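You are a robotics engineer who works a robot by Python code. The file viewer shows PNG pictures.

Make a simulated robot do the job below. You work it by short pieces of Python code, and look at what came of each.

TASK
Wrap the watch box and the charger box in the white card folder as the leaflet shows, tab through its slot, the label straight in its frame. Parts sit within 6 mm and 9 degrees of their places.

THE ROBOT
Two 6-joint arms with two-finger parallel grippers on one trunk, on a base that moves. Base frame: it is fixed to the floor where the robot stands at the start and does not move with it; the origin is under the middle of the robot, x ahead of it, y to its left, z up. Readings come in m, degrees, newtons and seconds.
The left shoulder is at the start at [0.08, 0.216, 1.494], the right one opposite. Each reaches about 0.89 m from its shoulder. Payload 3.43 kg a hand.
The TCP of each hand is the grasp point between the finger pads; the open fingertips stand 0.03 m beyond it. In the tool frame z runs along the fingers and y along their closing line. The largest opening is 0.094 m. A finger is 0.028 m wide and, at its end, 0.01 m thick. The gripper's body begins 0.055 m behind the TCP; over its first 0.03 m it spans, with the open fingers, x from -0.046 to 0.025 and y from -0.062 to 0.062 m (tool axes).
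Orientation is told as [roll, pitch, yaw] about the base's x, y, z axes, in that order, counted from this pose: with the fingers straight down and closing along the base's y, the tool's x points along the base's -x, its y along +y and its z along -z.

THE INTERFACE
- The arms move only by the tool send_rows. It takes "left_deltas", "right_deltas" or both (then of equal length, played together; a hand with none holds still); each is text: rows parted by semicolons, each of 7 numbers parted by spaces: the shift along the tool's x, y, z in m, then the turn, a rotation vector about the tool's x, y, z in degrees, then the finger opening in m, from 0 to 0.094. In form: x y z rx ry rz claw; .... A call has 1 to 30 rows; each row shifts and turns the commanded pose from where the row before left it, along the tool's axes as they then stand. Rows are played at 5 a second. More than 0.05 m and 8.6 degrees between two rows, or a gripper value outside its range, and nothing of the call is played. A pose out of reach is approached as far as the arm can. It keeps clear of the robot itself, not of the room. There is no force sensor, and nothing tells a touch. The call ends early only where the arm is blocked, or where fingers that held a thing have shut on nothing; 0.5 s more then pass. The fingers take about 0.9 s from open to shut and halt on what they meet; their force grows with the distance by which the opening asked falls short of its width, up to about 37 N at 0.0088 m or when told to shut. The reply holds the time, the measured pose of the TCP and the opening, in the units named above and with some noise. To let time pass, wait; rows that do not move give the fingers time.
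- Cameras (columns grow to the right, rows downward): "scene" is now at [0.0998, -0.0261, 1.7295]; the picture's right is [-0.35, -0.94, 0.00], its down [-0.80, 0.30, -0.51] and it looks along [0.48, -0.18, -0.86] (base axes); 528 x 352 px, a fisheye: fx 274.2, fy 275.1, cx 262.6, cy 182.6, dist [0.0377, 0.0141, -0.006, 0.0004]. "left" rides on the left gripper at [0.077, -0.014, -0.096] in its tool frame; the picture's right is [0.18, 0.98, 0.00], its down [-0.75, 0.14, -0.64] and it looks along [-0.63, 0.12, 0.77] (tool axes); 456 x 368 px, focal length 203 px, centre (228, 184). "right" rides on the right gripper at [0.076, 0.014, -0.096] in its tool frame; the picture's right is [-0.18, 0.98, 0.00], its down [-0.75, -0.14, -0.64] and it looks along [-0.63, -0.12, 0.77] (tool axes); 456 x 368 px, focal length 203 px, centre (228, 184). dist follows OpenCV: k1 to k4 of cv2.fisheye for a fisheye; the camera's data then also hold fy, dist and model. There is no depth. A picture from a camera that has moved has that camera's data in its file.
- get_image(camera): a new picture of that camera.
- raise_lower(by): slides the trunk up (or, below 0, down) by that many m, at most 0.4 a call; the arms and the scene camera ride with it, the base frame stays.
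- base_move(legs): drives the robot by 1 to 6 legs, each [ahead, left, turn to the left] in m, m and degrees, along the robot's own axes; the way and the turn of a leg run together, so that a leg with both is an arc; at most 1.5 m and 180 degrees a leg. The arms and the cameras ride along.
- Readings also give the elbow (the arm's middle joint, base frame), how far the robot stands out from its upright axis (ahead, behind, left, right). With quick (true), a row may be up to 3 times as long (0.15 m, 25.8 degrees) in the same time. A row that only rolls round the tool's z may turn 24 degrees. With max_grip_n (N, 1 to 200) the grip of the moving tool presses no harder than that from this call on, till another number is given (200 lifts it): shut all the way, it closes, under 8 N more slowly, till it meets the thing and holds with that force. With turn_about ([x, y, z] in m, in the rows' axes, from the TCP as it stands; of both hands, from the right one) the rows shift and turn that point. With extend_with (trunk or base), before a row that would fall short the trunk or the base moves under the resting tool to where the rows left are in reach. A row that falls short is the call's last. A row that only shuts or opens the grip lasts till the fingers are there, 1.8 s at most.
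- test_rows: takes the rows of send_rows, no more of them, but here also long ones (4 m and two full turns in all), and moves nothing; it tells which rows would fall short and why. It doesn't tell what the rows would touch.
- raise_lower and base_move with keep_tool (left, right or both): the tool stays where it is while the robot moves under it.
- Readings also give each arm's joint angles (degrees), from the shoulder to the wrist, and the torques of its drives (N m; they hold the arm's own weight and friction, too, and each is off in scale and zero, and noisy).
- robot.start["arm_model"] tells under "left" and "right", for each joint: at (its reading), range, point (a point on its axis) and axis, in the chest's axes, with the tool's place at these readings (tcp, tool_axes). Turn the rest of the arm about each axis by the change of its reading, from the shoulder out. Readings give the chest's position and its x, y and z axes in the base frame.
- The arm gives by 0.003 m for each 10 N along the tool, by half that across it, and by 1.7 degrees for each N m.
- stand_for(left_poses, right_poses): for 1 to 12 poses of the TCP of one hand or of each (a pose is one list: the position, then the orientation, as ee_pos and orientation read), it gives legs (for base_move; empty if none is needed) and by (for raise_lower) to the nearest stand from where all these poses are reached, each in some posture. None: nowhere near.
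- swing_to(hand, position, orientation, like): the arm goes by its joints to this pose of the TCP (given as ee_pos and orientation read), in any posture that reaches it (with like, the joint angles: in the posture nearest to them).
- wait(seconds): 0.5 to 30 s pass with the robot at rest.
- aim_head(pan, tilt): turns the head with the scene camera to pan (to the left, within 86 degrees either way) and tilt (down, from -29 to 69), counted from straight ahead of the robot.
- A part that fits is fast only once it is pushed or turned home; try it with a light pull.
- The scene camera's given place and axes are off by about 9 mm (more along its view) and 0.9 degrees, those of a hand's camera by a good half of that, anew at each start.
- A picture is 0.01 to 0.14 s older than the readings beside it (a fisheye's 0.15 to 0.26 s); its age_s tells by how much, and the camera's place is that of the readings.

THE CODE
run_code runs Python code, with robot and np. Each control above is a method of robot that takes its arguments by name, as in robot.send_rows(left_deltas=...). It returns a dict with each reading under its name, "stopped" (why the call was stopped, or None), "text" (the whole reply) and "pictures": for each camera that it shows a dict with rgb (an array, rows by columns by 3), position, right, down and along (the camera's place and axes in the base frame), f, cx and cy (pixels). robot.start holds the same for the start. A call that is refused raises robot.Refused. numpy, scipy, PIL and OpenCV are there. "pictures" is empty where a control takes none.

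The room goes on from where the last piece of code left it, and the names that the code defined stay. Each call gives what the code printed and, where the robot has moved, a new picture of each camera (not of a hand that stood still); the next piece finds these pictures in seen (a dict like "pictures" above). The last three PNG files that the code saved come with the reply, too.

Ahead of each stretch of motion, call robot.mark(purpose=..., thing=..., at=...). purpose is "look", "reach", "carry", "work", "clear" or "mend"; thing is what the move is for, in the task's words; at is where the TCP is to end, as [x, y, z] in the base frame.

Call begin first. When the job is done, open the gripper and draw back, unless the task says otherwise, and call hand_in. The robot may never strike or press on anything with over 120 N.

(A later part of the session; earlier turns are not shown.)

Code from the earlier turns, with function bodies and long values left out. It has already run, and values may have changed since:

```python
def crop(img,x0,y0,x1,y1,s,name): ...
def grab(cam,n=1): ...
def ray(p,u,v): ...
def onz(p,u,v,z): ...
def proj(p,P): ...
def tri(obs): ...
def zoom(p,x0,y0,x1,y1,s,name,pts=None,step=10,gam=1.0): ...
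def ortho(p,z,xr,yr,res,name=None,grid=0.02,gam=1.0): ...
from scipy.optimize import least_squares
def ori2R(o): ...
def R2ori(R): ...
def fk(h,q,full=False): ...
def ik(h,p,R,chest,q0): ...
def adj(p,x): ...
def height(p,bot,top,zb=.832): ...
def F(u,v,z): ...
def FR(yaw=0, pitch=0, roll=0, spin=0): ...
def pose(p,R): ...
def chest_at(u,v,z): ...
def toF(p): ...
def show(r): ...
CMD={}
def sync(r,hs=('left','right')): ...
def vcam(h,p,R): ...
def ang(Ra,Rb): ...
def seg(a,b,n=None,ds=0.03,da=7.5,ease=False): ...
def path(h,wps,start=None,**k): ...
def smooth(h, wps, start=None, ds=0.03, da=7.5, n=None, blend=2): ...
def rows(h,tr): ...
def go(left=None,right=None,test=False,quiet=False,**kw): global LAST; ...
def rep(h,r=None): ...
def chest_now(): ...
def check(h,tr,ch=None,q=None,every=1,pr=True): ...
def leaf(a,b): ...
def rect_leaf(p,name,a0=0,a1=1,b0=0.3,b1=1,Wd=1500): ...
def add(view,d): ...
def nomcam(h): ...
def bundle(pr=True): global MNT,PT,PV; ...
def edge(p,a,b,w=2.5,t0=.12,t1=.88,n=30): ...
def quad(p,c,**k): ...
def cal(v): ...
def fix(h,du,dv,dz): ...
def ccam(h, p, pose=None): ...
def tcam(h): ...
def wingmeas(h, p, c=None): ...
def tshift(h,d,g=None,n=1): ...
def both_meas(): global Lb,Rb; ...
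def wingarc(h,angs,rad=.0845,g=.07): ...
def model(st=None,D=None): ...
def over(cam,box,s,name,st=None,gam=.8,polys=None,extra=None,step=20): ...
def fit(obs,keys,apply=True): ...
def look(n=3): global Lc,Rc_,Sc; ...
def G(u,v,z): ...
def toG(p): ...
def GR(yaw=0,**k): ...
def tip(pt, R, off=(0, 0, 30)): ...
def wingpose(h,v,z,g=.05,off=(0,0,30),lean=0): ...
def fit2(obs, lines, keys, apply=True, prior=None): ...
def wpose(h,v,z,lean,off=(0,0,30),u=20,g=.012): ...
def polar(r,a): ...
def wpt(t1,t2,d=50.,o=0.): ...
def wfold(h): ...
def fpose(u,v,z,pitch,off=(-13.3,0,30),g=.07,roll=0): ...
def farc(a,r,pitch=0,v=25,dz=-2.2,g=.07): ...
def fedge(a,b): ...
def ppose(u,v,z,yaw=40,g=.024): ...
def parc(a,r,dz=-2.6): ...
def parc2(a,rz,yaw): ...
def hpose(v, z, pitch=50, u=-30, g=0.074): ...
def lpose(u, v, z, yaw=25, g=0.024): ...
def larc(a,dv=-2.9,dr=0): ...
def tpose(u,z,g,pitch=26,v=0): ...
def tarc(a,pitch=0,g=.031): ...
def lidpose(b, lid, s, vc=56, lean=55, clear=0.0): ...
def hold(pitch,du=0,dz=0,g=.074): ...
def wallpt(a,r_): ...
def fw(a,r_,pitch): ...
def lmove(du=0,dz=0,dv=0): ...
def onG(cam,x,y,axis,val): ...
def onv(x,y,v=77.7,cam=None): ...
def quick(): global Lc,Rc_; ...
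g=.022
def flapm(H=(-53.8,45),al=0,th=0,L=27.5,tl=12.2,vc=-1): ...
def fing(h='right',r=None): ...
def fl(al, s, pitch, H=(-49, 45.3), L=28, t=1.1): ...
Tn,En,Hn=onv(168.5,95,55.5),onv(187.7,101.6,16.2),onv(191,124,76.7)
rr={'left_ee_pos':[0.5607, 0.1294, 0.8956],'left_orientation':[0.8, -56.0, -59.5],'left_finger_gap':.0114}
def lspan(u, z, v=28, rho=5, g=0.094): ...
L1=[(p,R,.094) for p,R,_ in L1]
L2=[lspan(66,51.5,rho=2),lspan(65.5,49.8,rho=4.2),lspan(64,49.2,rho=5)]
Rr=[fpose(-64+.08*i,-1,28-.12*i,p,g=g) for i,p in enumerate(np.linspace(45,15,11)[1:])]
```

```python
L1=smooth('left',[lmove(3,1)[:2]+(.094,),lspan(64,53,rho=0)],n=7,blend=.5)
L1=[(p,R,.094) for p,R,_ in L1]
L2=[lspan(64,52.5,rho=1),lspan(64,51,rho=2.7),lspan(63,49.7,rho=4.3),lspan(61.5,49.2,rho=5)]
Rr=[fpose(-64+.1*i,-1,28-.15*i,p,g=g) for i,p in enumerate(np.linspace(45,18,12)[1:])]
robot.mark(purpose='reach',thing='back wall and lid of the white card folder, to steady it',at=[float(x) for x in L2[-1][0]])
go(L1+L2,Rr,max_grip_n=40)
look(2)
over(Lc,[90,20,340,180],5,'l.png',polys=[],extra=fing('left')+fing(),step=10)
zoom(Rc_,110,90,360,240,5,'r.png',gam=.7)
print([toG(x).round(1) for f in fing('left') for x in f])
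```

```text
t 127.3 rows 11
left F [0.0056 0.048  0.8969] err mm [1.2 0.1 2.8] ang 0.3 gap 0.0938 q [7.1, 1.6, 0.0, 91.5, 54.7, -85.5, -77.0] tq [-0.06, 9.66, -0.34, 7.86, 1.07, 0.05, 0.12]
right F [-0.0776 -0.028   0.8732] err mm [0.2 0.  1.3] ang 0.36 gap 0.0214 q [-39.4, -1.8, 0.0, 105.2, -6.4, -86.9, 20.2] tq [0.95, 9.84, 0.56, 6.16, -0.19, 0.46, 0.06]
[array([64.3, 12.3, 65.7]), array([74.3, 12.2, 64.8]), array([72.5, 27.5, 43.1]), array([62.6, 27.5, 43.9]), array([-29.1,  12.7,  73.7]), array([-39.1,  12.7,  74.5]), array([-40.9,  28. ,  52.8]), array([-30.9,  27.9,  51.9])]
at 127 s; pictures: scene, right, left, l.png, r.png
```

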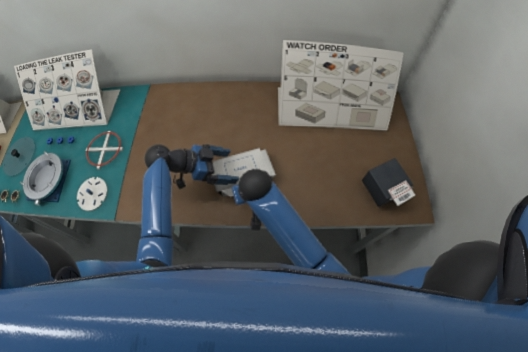

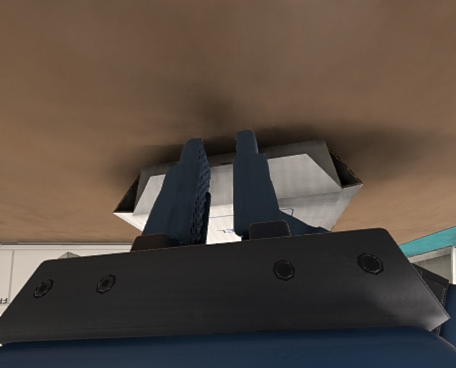

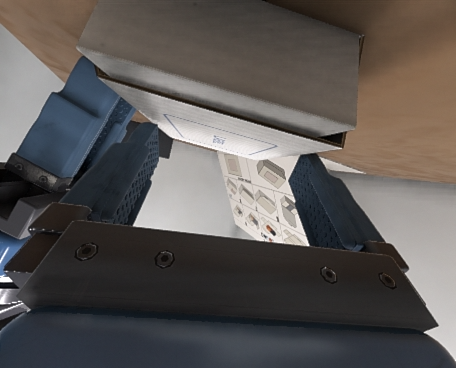

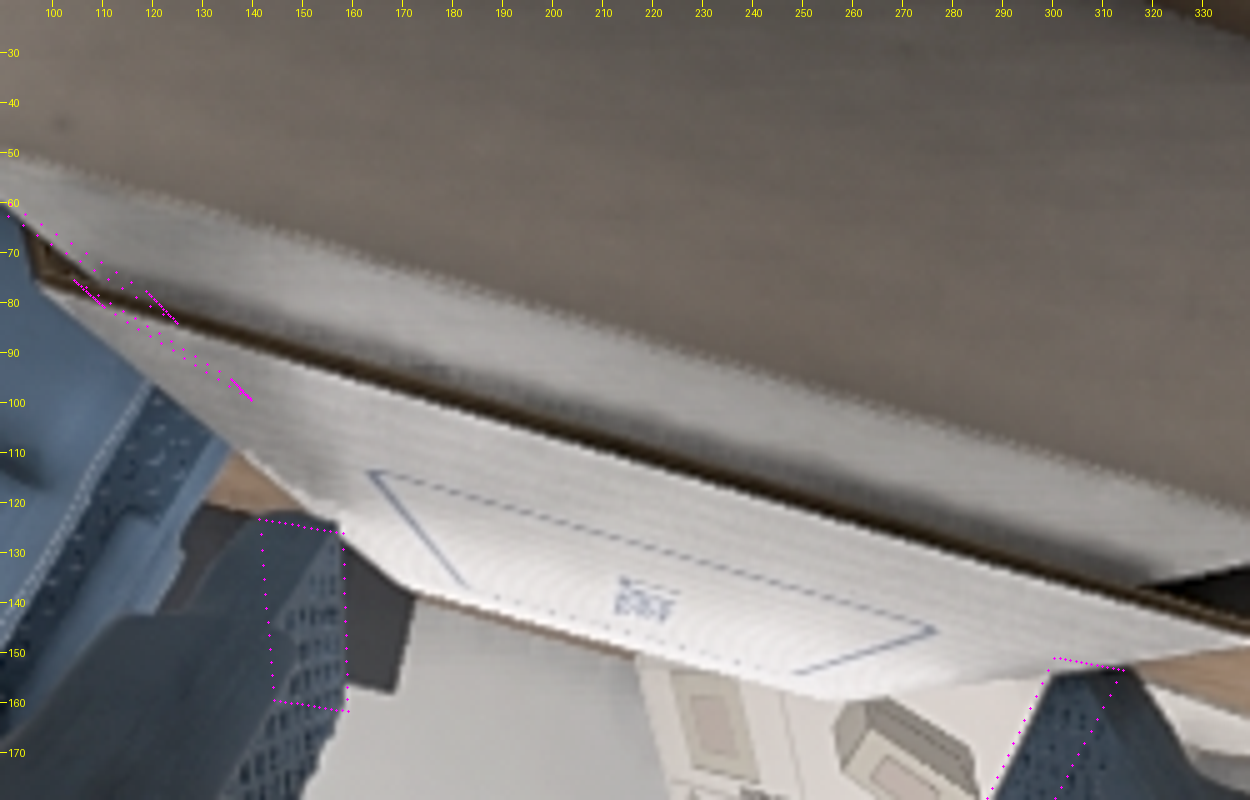

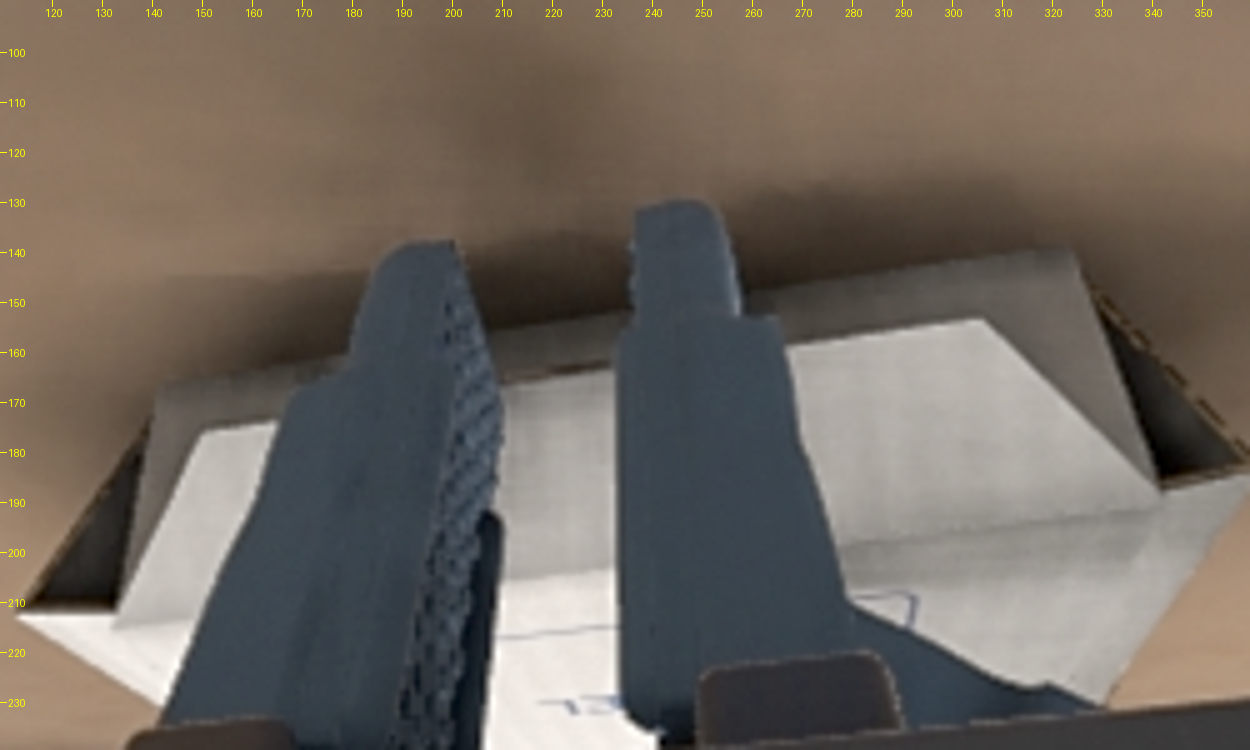

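```python
print('back top',onv(345,147.5,76.7),'H',onv(97,75.5,76.7),'base back',onv(363,34,76.7))
print('R: T',onG(Rc_,306,153,1,55.5),onG(Rc_,149.5,175.5,1,-57.5))
go([lspan(59,48.2),lspan(57,47.6),lspan(55.5,47.4)])
look(2)
over(Lc,[60,20,380,180],4,'l.png',polys=[],extra=fing('left')+fing(),step=10)
zoom(Rc_,110,110,370,240,5,'r.png',gam=.7)
print([toG(x).round(1) for f in fing('left') for x in f]);print([toG(x).round(1) for f in fing() for x in f])
```

```text
back top [59.8 46.9] H [-43.4  45.9] base back [54.1 -0. ]
R: T [-56.8854  55.5     20.4136] [-63.9052 -57.5     25.4246]
t 128.3 rows 3
left F [-0.0003  0.0475  0.8934] err mm [1.  1.5 1.1] ang 0.58 gap 0.0938 q [6.9, 0.7, 0.0, 92.3, 54.7, -84.8, -77.4] tq [-0.71, 5.37, -0.15, 6.9, 0.98, -0.93, 0.17]
[array([58.8, 13.8, 62.5]), array([68.8, 13.8, 61.7]), array([67.1, 29. , 40. ]), array([57.1, 29. , 40.8]), array([-34.7,  14. ,  69.8]), array([-44.7,  14. ,  70.5]), array([-46.4,  29.2,  48.8]), array([-36.4,  29.2,  48. ])]
[array([-62.7,   9.9,  26.3]), array([-62.8,  19.9,  26.2]), array([-88.1,  19.8,  18.2]), array([-88.1,   9.8,  18.3]), array([-62.7, -11.5,  26.3]), array([-62.7, -21.5,  26.4]), array([-88. , -21.6,  18.4]), array([-88.1, -11.6,  18.3])]
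at 128 s; pictures: scene, left, l.png, r.png
```

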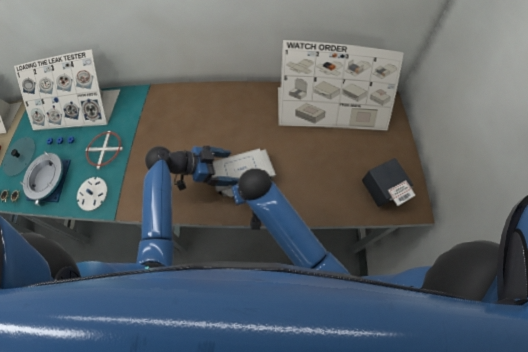

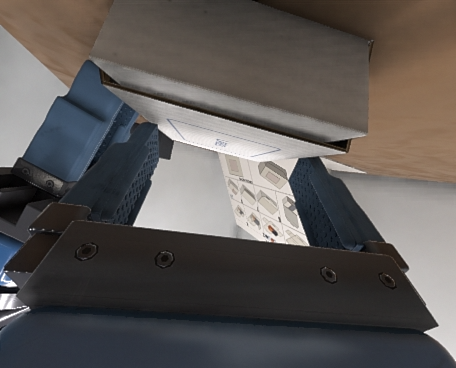

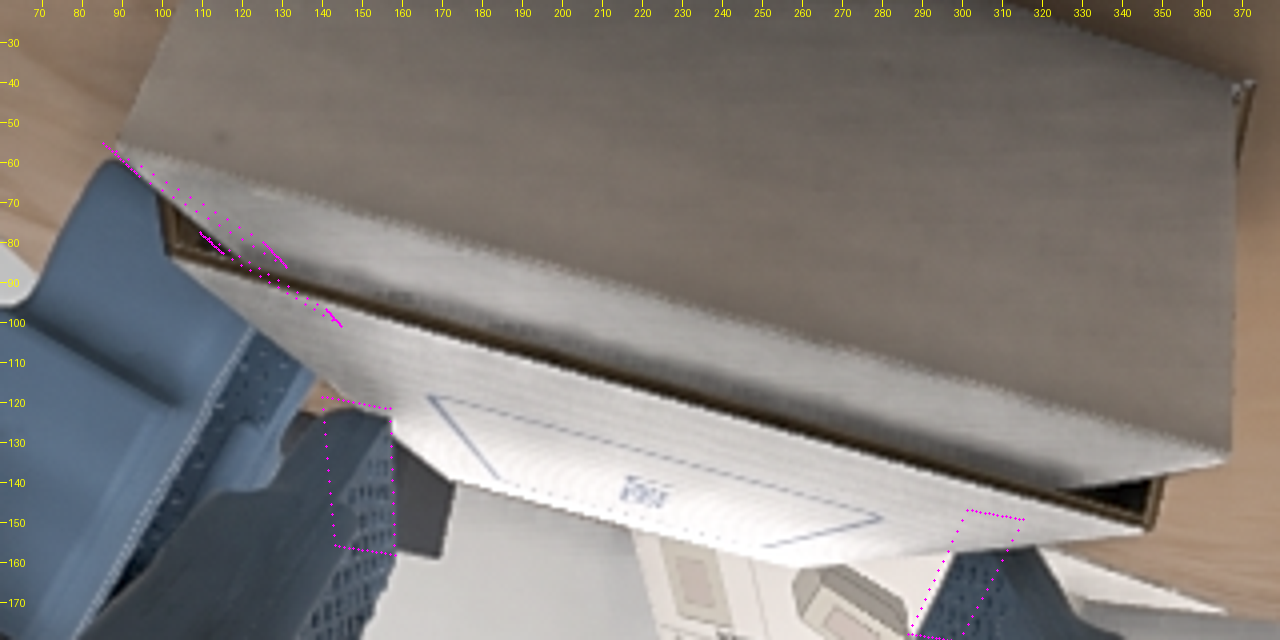

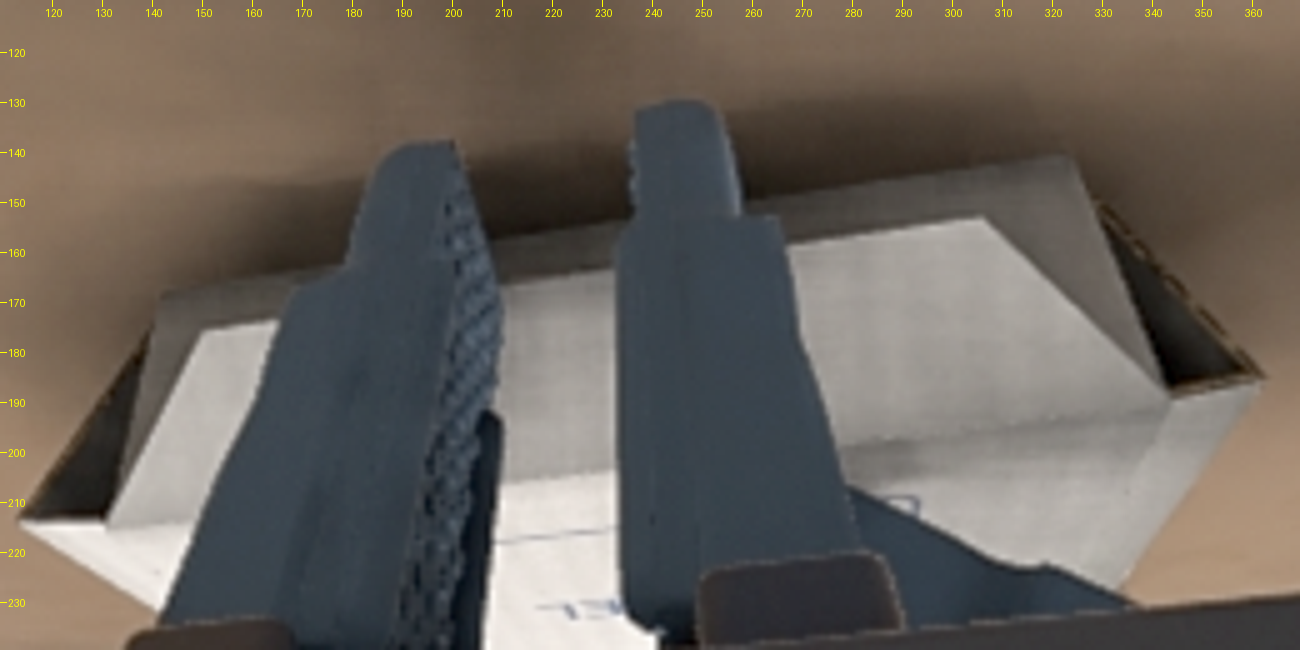

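```python
print('H',onv(102,82,76.7),'back top',onv(347,151,76.7),'base back',onv(372.5,40.5,76.7))
zoom(Lc,80,0,130,100,10,'l.png',gam=.7)
zoom(Rc_,280,130,380,200,12,'r.png',gam=.7)
zoom(Rc_,100,155,200,225,12,'r2.png',gam=.7)
```

```text
H [-45.9  46. ] back top [56.2 47.3] base back [54.5  0.4]
at 128 s; pictures: l.png, r.png, r2.png
```

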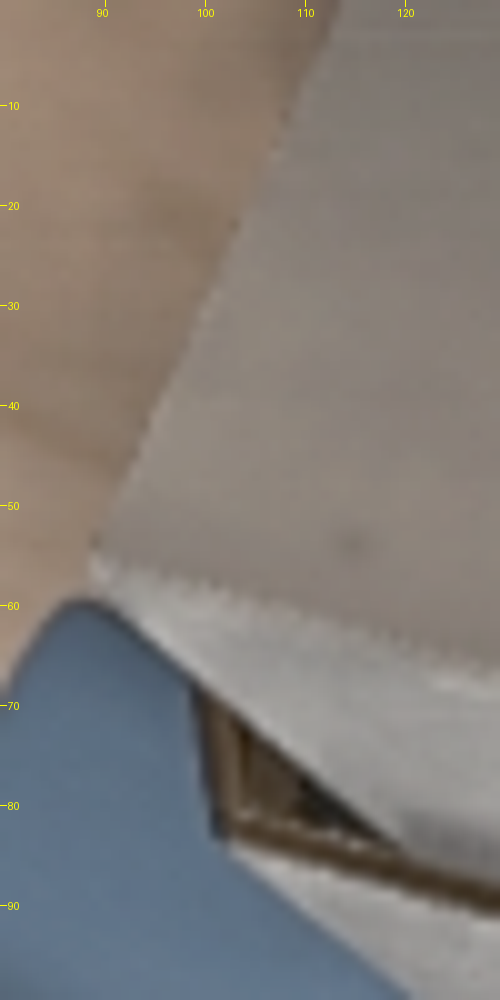

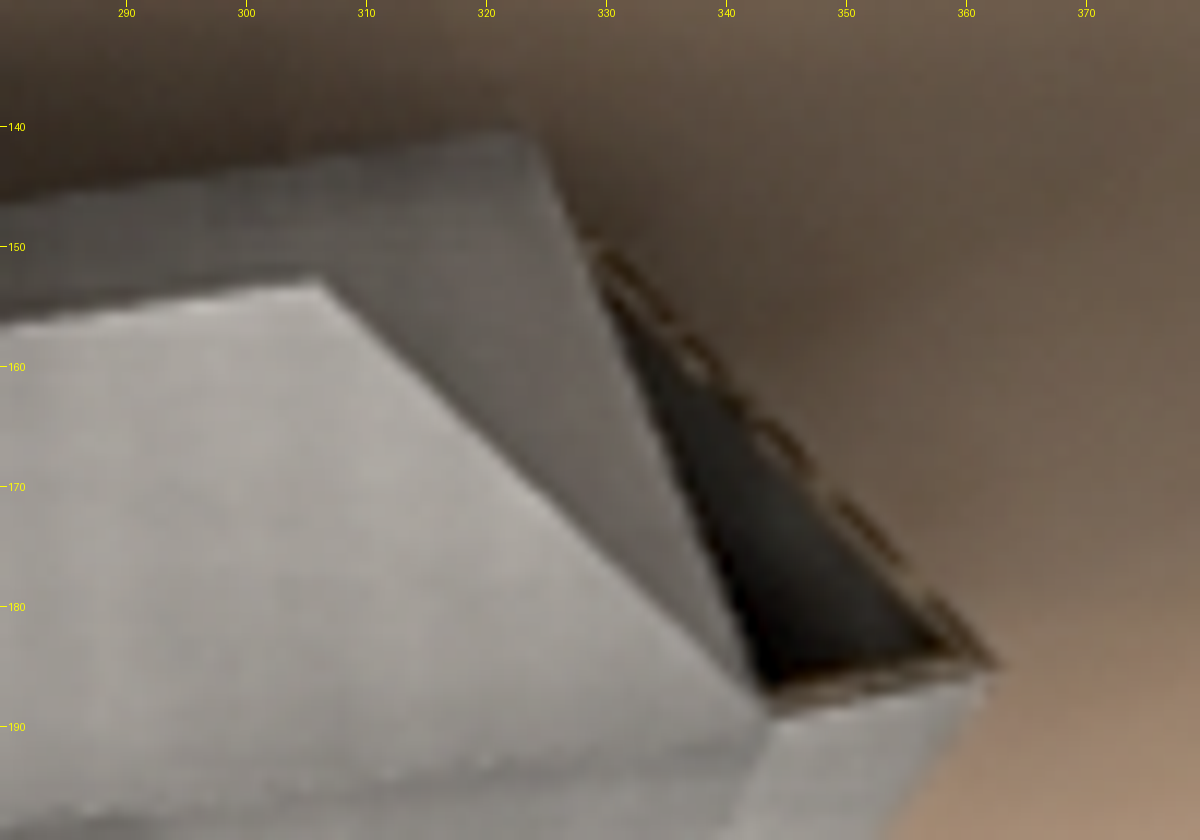

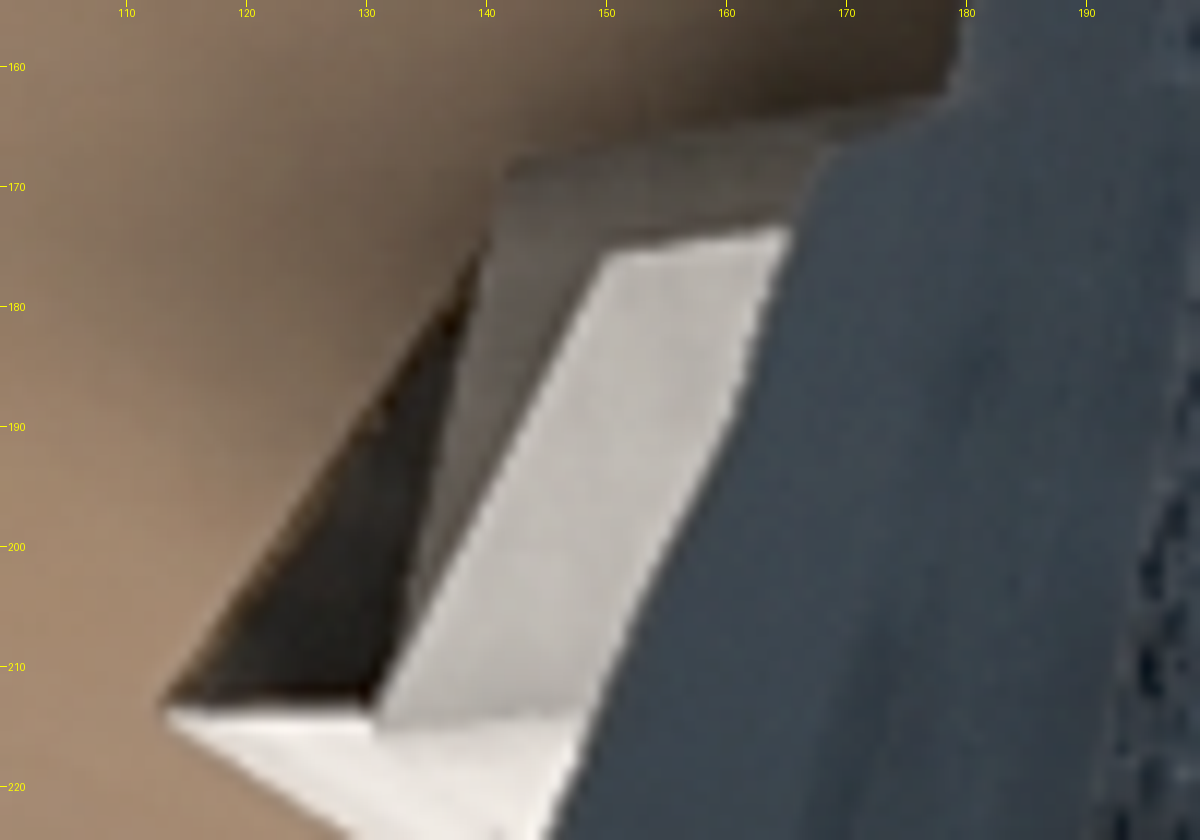

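```python
def pair(cam,a,b,w):
    def f(x):
        return np.r_[proj(cam,G(x[0]+x[3],x[1]+w/2,x[2]))[0]-a,proj(cam,G(x[0]-x[3],x[1]-w/2,x[2]))[0]-b]
    s=least_squares(f,[-50,0,30,0]);return s.x.round(1)
print('base',pair(Rc_,(323.5,140),(141.7,168),154.5),onG(Rc_,323.5,140,2,-1.2),onG(Rc_,141.7,168,2,-1.2))
print('H',pair(Rc_,(343.7,189.3),(130.5,215.3),154.5),onG(Rc_,343.7,189.3,2,45.8),onG(Rc_,130.5,215.3,2,45.8))
for w in(109,111,113):print('T',pair(Rc_,(306,153),(150,175.6),w))
print('side',onG(Rc_,362.5,185,0,-46),onG(Rc_,112.5,213.3,0,-45))
```

```text
base [-46.9  -2.5  -0.8  -0.2] [-46.5947  74.961   -1.2   ] [-46.2918 -80.1271  -1.2   ]
H [-46.8  -2.5  44.7   0. ] [-48.8614  73.7723  45.8   ] [-48.9114 -78.2045  45.8   ]
T [-66.7  -2.2  25.2   0.1]
T [-64.7  -2.5  23.6   0.1]
T [-62.7  -2.9  22.    0.2]
side [-46.      87.5136  42.796 ] [-45.     -97.5103  40.0133]
at 128 s; pictures: none, as the robot has not moved
```

```python
robot.mark(purpose='work',thing='tab of the white card folder, through its slot',at=[float(x) for x in fpose(-48,-2,16,15,g=g)[0]])
go([lspan(55.5,48),lspan(55.5,48.6),lspan(55.5,49)],[fpose(-62.6,-1.5,23.5,18,g=g),fpose(-62,-2,20.5,18,g=g),fpose(-61,-2,18,18,g=g),fpose(-60,-2,17.8,18,g=g)])
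look(2)
over(Lc,[60,20,380,180],4,'l.png',polys=[],extra=fing('left')+fing(),step=10)
zoom(Rc_,100,120,380,250,5,'r.png',gam=.7)
print([toG(x).round(1) for f in fing('left') for x in f]);print([toG(x).round(1) for f in fing() for x in f])
```

```text
t 129.4 rows 4
left F [-0.0013  0.0472  0.8961] err mm [0.  1.2 2.2] ang 0.17 gap 0.0938 q [6.9, 0.7, 0.0, 92.5, 54.6, -85.3, -76.9] tq [0.02, 8.42, -0.07, 7.72, 1.28, -0.43, 0.08]
right F [-0.0747 -0.0295  0.8628] err mm [-0.  -1.5 -0.4] ang 0.55 gap 0.021 q [-39.0, -1.7, 0.0, 103.4, -6.3, -85.2, 20.1] tq [0.39, 11.72, 0.4, 6.62, -0.16, 0.89, 0.14]
[array([57.7, 13.9, 64.8]), array([67.7, 13.8, 64. ]), array([65.9, 29.1, 42.3]), array([55.9, 29.1, 43.1]), array([-35.8,  14. ,  72.8]), array([-45.7,  14. ,  73.6]), array([-47.5,  29.2,  51.9]), array([-37.6,  29.2,  51.1])]
[array([-60.7,   7.1,  17.2]), array([-60.7,  17.1,  17.1]), array([-86.1,  17. ,   9.1]), array([-86.1,   7. ,   9.2]), array([-60.7, -13.9,  17.2]), array([-60.6, -23.9,  17.3]), array([-86. , -24. ,   9.3]), array([-86. , -14. ,   9.2])]
at 129 s; pictures: scene, right, l.png, r.png
```

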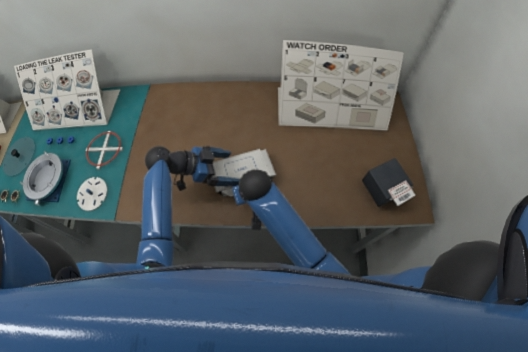

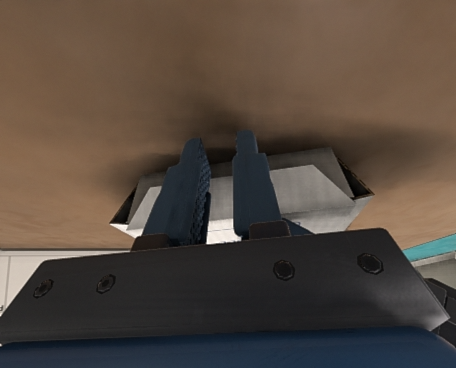

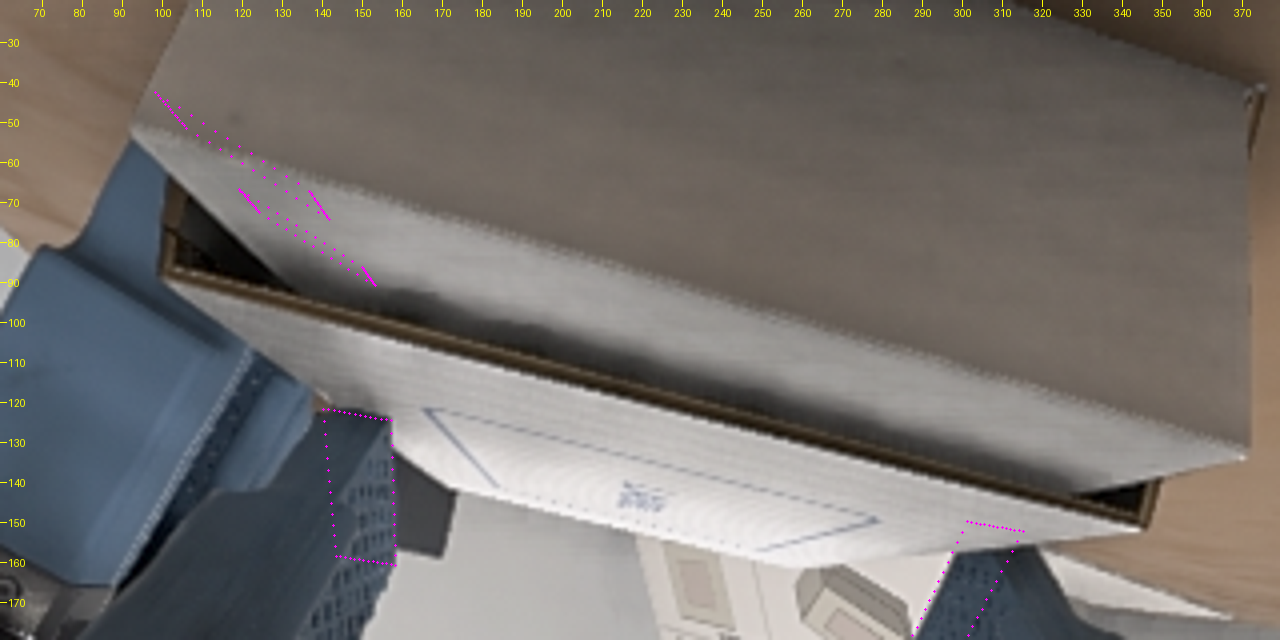

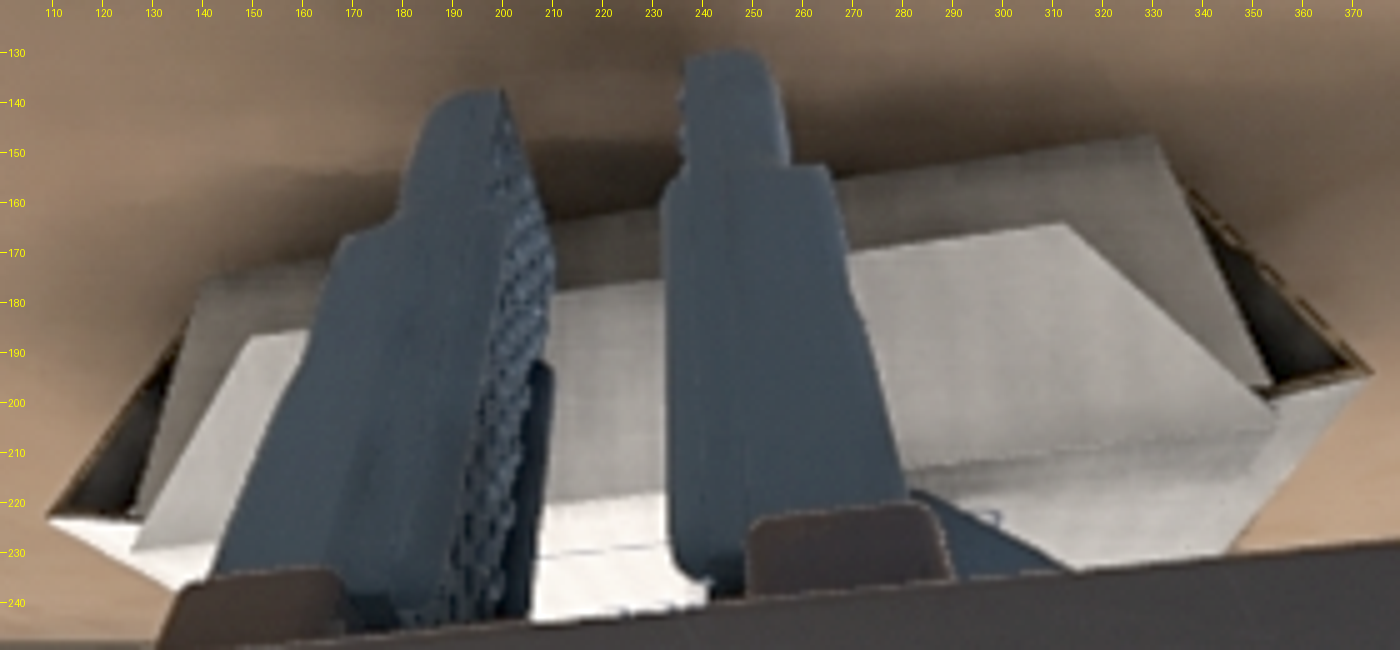

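```python
print('H',onv(101.5,87.5,75.5),'wall top',onv(103.5,77,75.5),'back top',onv(346.5,151,75.5),'base back',onv(375.5,41,75.5))
print('base',pair(Rc_,(330,146),(139.5,174.5),154.5))
print('H',pair(Rc_,(355.5,202),(125.5,230),154.5))
print('T',pair(Rc_,(312.3,163.8),(149.3,186.7),111))
zoom(Lc,85,45,135,105,16,'l.png',gam=.6,step=5)
```

```text
H [-48.1  49.2] wall top [-48.1  45.2] back top [55.3 47.6] base back [54.7 -0.3]
base [-47.2  -2.   -0.7  -0.4]
H [-48.7  -2.6  48.2  -2. ]
T [-62.6  -2.   24.3  -0.3]
at 129 s; pictures: l.png
```

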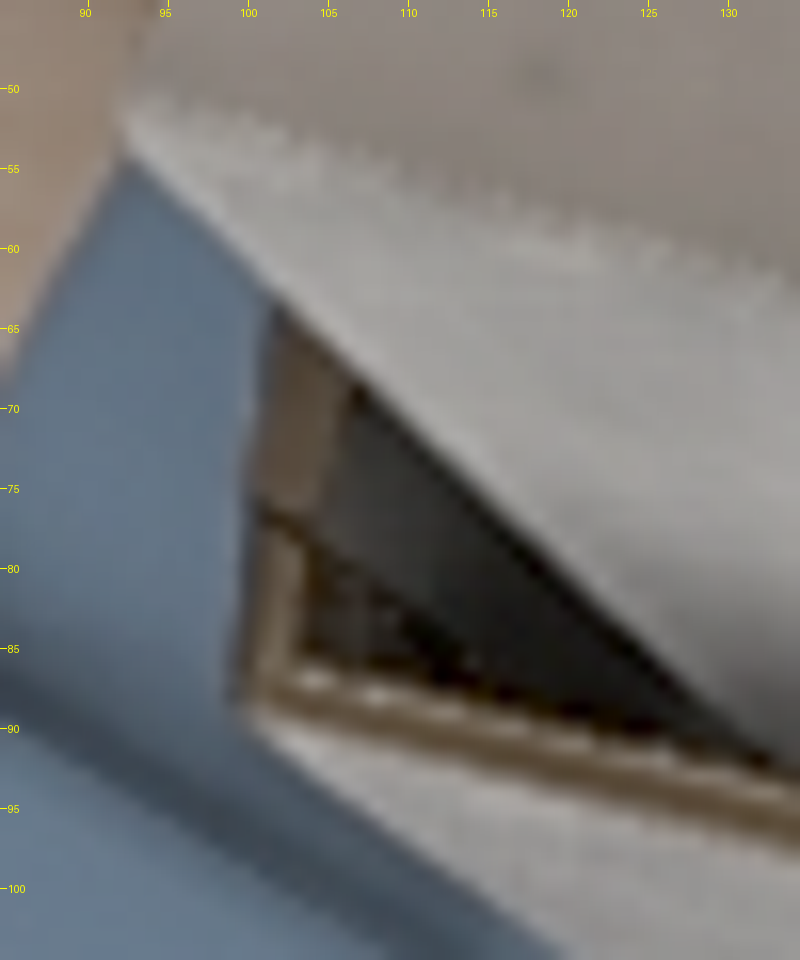

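```python
go(None,[fpose(-58,-1.5,18,17,g=g),fpose(-55.8,-1.5,18,16,g=g),fpose(-53.5,-1.5,18,15,g=g)])
look(2)
zoom(Lc,85,45,135,105,12,'l.png',gam=.6,step=5)
zoom(Rc_,95,120,385,250,5,'r.png',gam=.7)
print([toG(x).round(1) for f in fing() for x in f])
```

```text
t 130.2 rows 3
right F [-0.0669 -0.0264  0.8622] err mm [ 0.5 -1.3 -2.3] ang 0.42 gap 0.0209 q [-38.1, 0.8, 0.0, 101.1, -5.0, -88.1, 19.1] tq [1.42, 13.66, 0.17, 7.55, -0.26, 0.98, 0.11]
[array([-53.6,   7.6,  15.5]), array([-53.6,  17.6,  15.5]), array([-79.3,  17.5,   8.8]), array([-79.3,   7.5,   8.8]), array([-53.6, -13.3,  15.5]), array([-53.6, -23.3,  15.6]), array([-79.3, -23.4,   8.9]), array([-79.3, -13.4,   8.8])]
at 130 s; pictures: scene, right, l.png, r.png
```

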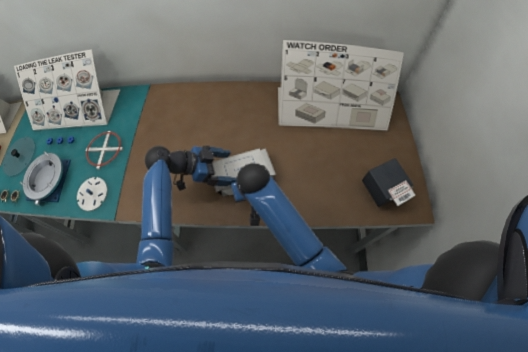

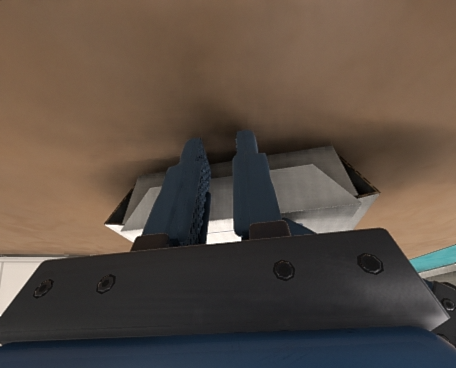

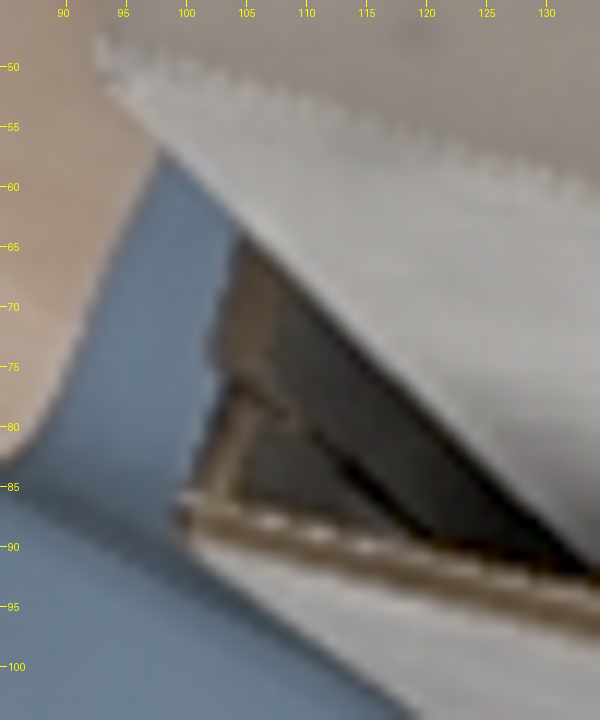

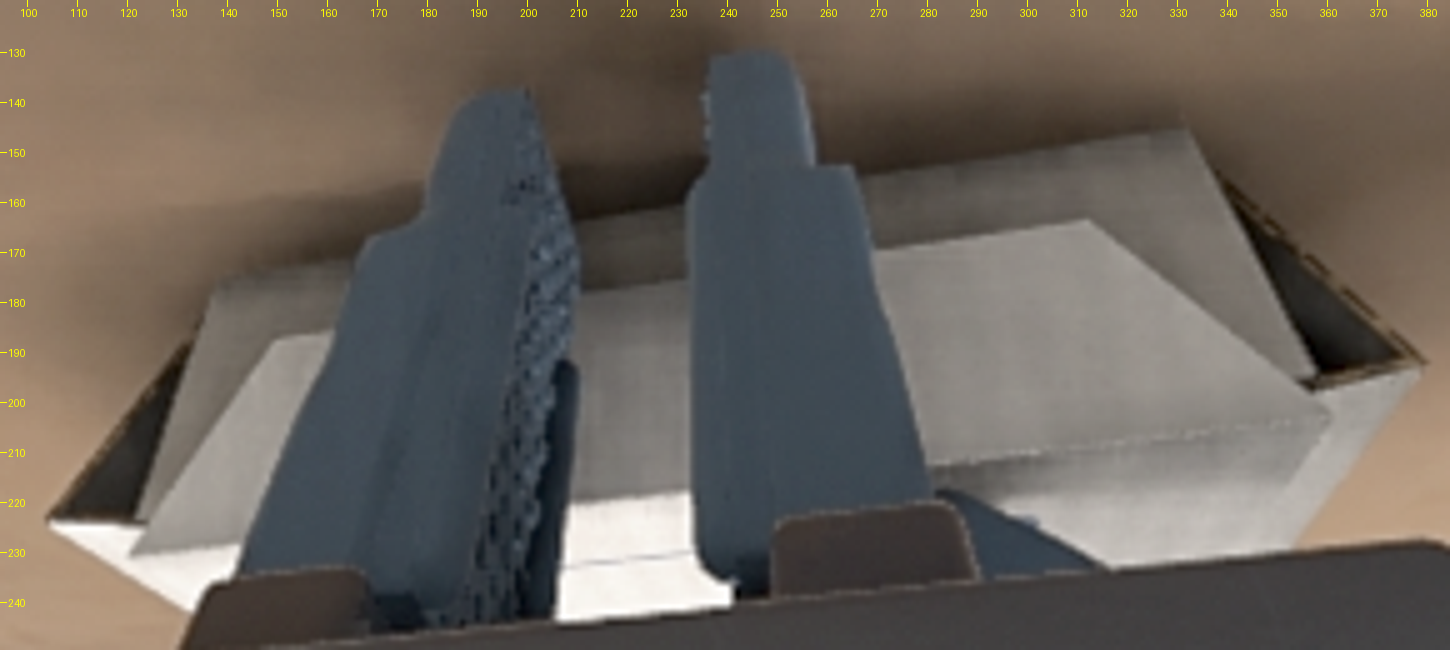

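```python
print('H',onv(101.5,87.7,75.5),'wall top',onv(104.5,76,75.5))
print('base',pair(Rc_,(331,145),(137,176.5),154.5))
print('H',pair(Rc_,(361,202.5),(120,231),154.5))
print('T',pair(Rc_,(312.3,163.3),(149,187.3),111))
print('wall top',pair(Rc_,(358.5,195.5),(121.5,224),154.5))
zoom(Rc_,195,150,245,190,22,'r.png',gam=.55,step=5)
```

```text
H [-46.5  48.3] wall top [-46.3  43.8]
base [-45.9  -2.1   0.2  -1.4]
H [-47.5  -1.2  49.5  -0.7]
T [-57.9  -1.5  23.6  -0.6]
wall top [-48.1  -0.8  44.8  -0.3]
at 130 s; pictures: r.png
```

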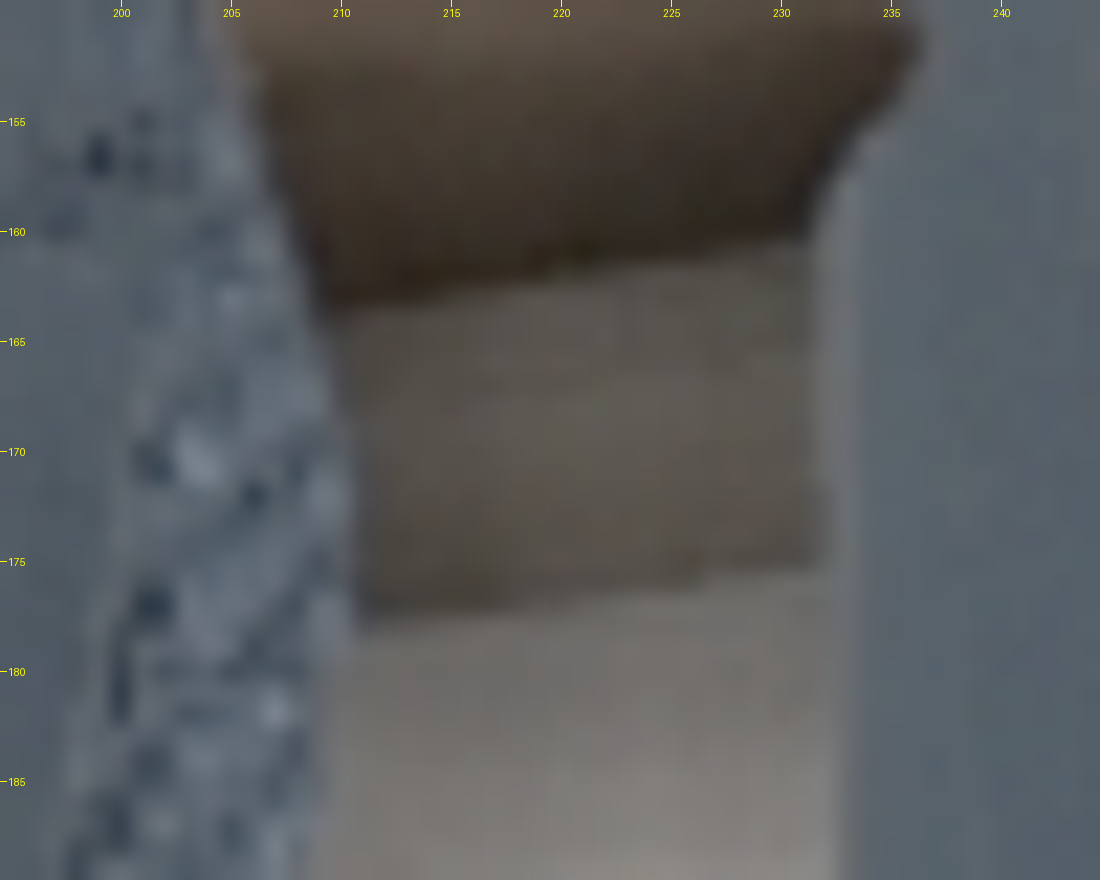

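```python
go(None,[fpose(-51.5,-1,18.5,14,g=g),fpose(-49.7,-1,19,13,g=g)])
rep('left')
look(2)
zoom(Lc,85,45,135,105,12,'l.png',gam=.6,step=5)
zoom(Rc_,95,120,385,250,5,'r.png',gam=.7)
print([toG(x).round(1) for f in fing() for x in f]);print([toG(x).round(1) for f in fing('left') for x in f])
```

```text
t 131.0 rows 2
right F [-0.0631 -0.0252  0.8641] err mm [-0.  -2.1 -2.1] ang 0.91 gap 0.0209 q [-37.5, 2.7, 0.0, 99.4, -4.3, -90.6, 18.4] tq [0.5, 15.34, 0.18, 9.04, -0.19, 1.19, 0.11]
left F [0.0008 0.0483 0.8967] err mm [2.1 2.3 2.8] ang 0.13 gap 0.0938 q [7.0, 0.8, 0.0, 92.6, 54.7, -85.3, -76.6] tq [-1.25, 6.34, -0.12, 6.39, 1.0, -0.89, -0.08]
[array([-50.8,   7.4,  16.5]), array([-50.8,  17.4,  16.4]), array([-76.8,  17.3,  10.8]), array([-76.8,   7.3,  10.9]), array([-50.7, -13.5,  16.7]), array([-50.6, -23.5,  16.7]), array([-76.6, -23.6,  11.1]), array([-76.7, -13.6,  11. ])]
[array([60.1, 14.3, 65.4]), array([70. , 14.3, 64.6]), array([68.2, 29.5, 42.8]), array([58.2, 29.5, 43.7]), array([-33.4,  14.2,  73.5]), array([-43.3,  14.2,  74.4]), array([-45.2,  29.4,  52.6]), array([-35.3,  29.4,  51.8])]
at 131 s; pictures: scene, right, l.png, r.png
```

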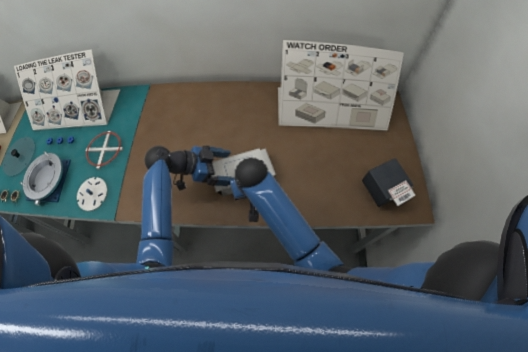

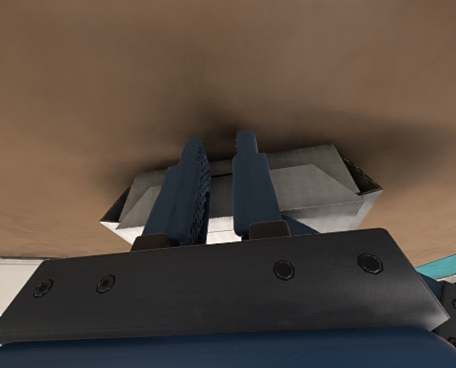

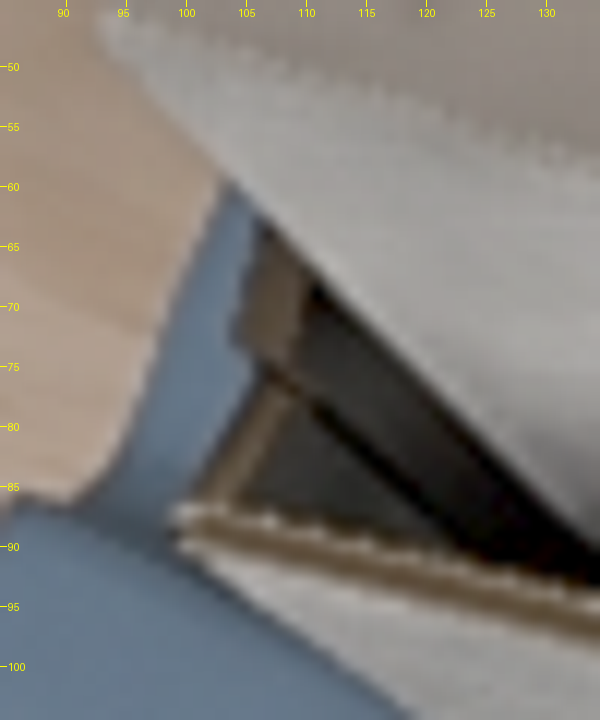

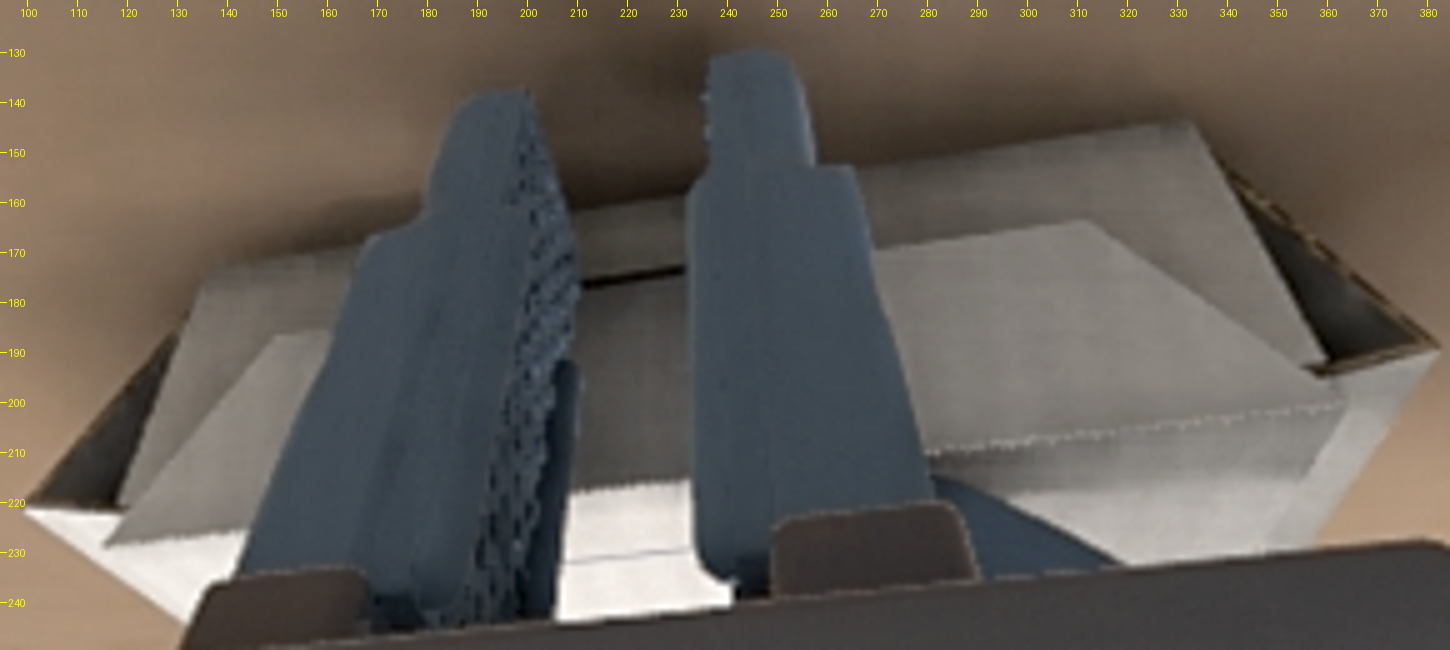

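```python
print([j['range'] for j in robot.start['arm_model']['right']['joints']] if 'joints' in robot.start['arm_model']['right'] else robot.start['arm_model']['right'].keys())
go([lspan(54.7,48),lspan(54,47),lspan(53.5,46.5)],[fpose(-48.5,-1,19,13.5,g=g),fpose(-47.5,-1,18.5,14,g=g),fpose(-46.5,-1,18.3,14,g=g)])
look(2)
zoom(Lc,60,20,380,180,4,'l.png',gam=.7)
zoom(Rc_,95,120,385,250,5,'r.png',gam=.7)
print([toG(x).round(1) for f in fing() for x in f]);print([toG(x).round(1) for f in fing('left') for x in f])
```

```text
dict_keys(['at', 'range', 'point', 'axis', 'slides', 'tcp', 'tool_axes'])
t 131.9 rows 3
left F [-0.0006  0.0475  0.8935] err mm [2.6 2.1 2.1] ang 0.41 gap 0.0938 q [6.9, 0.4, 0.0, 92.7, 54.8, -85.0, -77.1] tq [-0.81, 5.07, -0.28, 6.18, 0.81, -0.97, -0.01]
right F [-0.0615 -0.0236  0.8616] err mm [-0.9 -1.4 -3.6] ang 0.71 gap 0.0206 q [-37.7, 2.6, 0.0, 99.0, -4.8, -89.1, 18.7] tq [0.64, 13.92, 0.06, 8.51, -0.22, 1.3, 0.14]
[array([-48.1,   8.1,  14.4]), array([-48.1,  18.1,  14.4]), array([-74. ,  18.1,   8.2]), array([-74. ,   8.1,   8.3]), array([-48.1, -12.5,  14.6]), array([-48.1, -22.5,  14.6]), array([-73.9, -22.5,   8.5]), array([-74. , -12.5,   8.4])]
[array([58.5, 13.9, 62.5]), array([68.5, 13.9, 61.7]), array([66.7, 29. , 39.9]), array([56.7, 29. , 40.7]), array([-35. ,  13.9,  70.2]), array([-45. ,  13.9,  71. ]), array([-46.7,  29.1,  49.2]), array([-36.8,  29.1,  48.4])]
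at 132 s; pictures: scene, l.png, r.png
```

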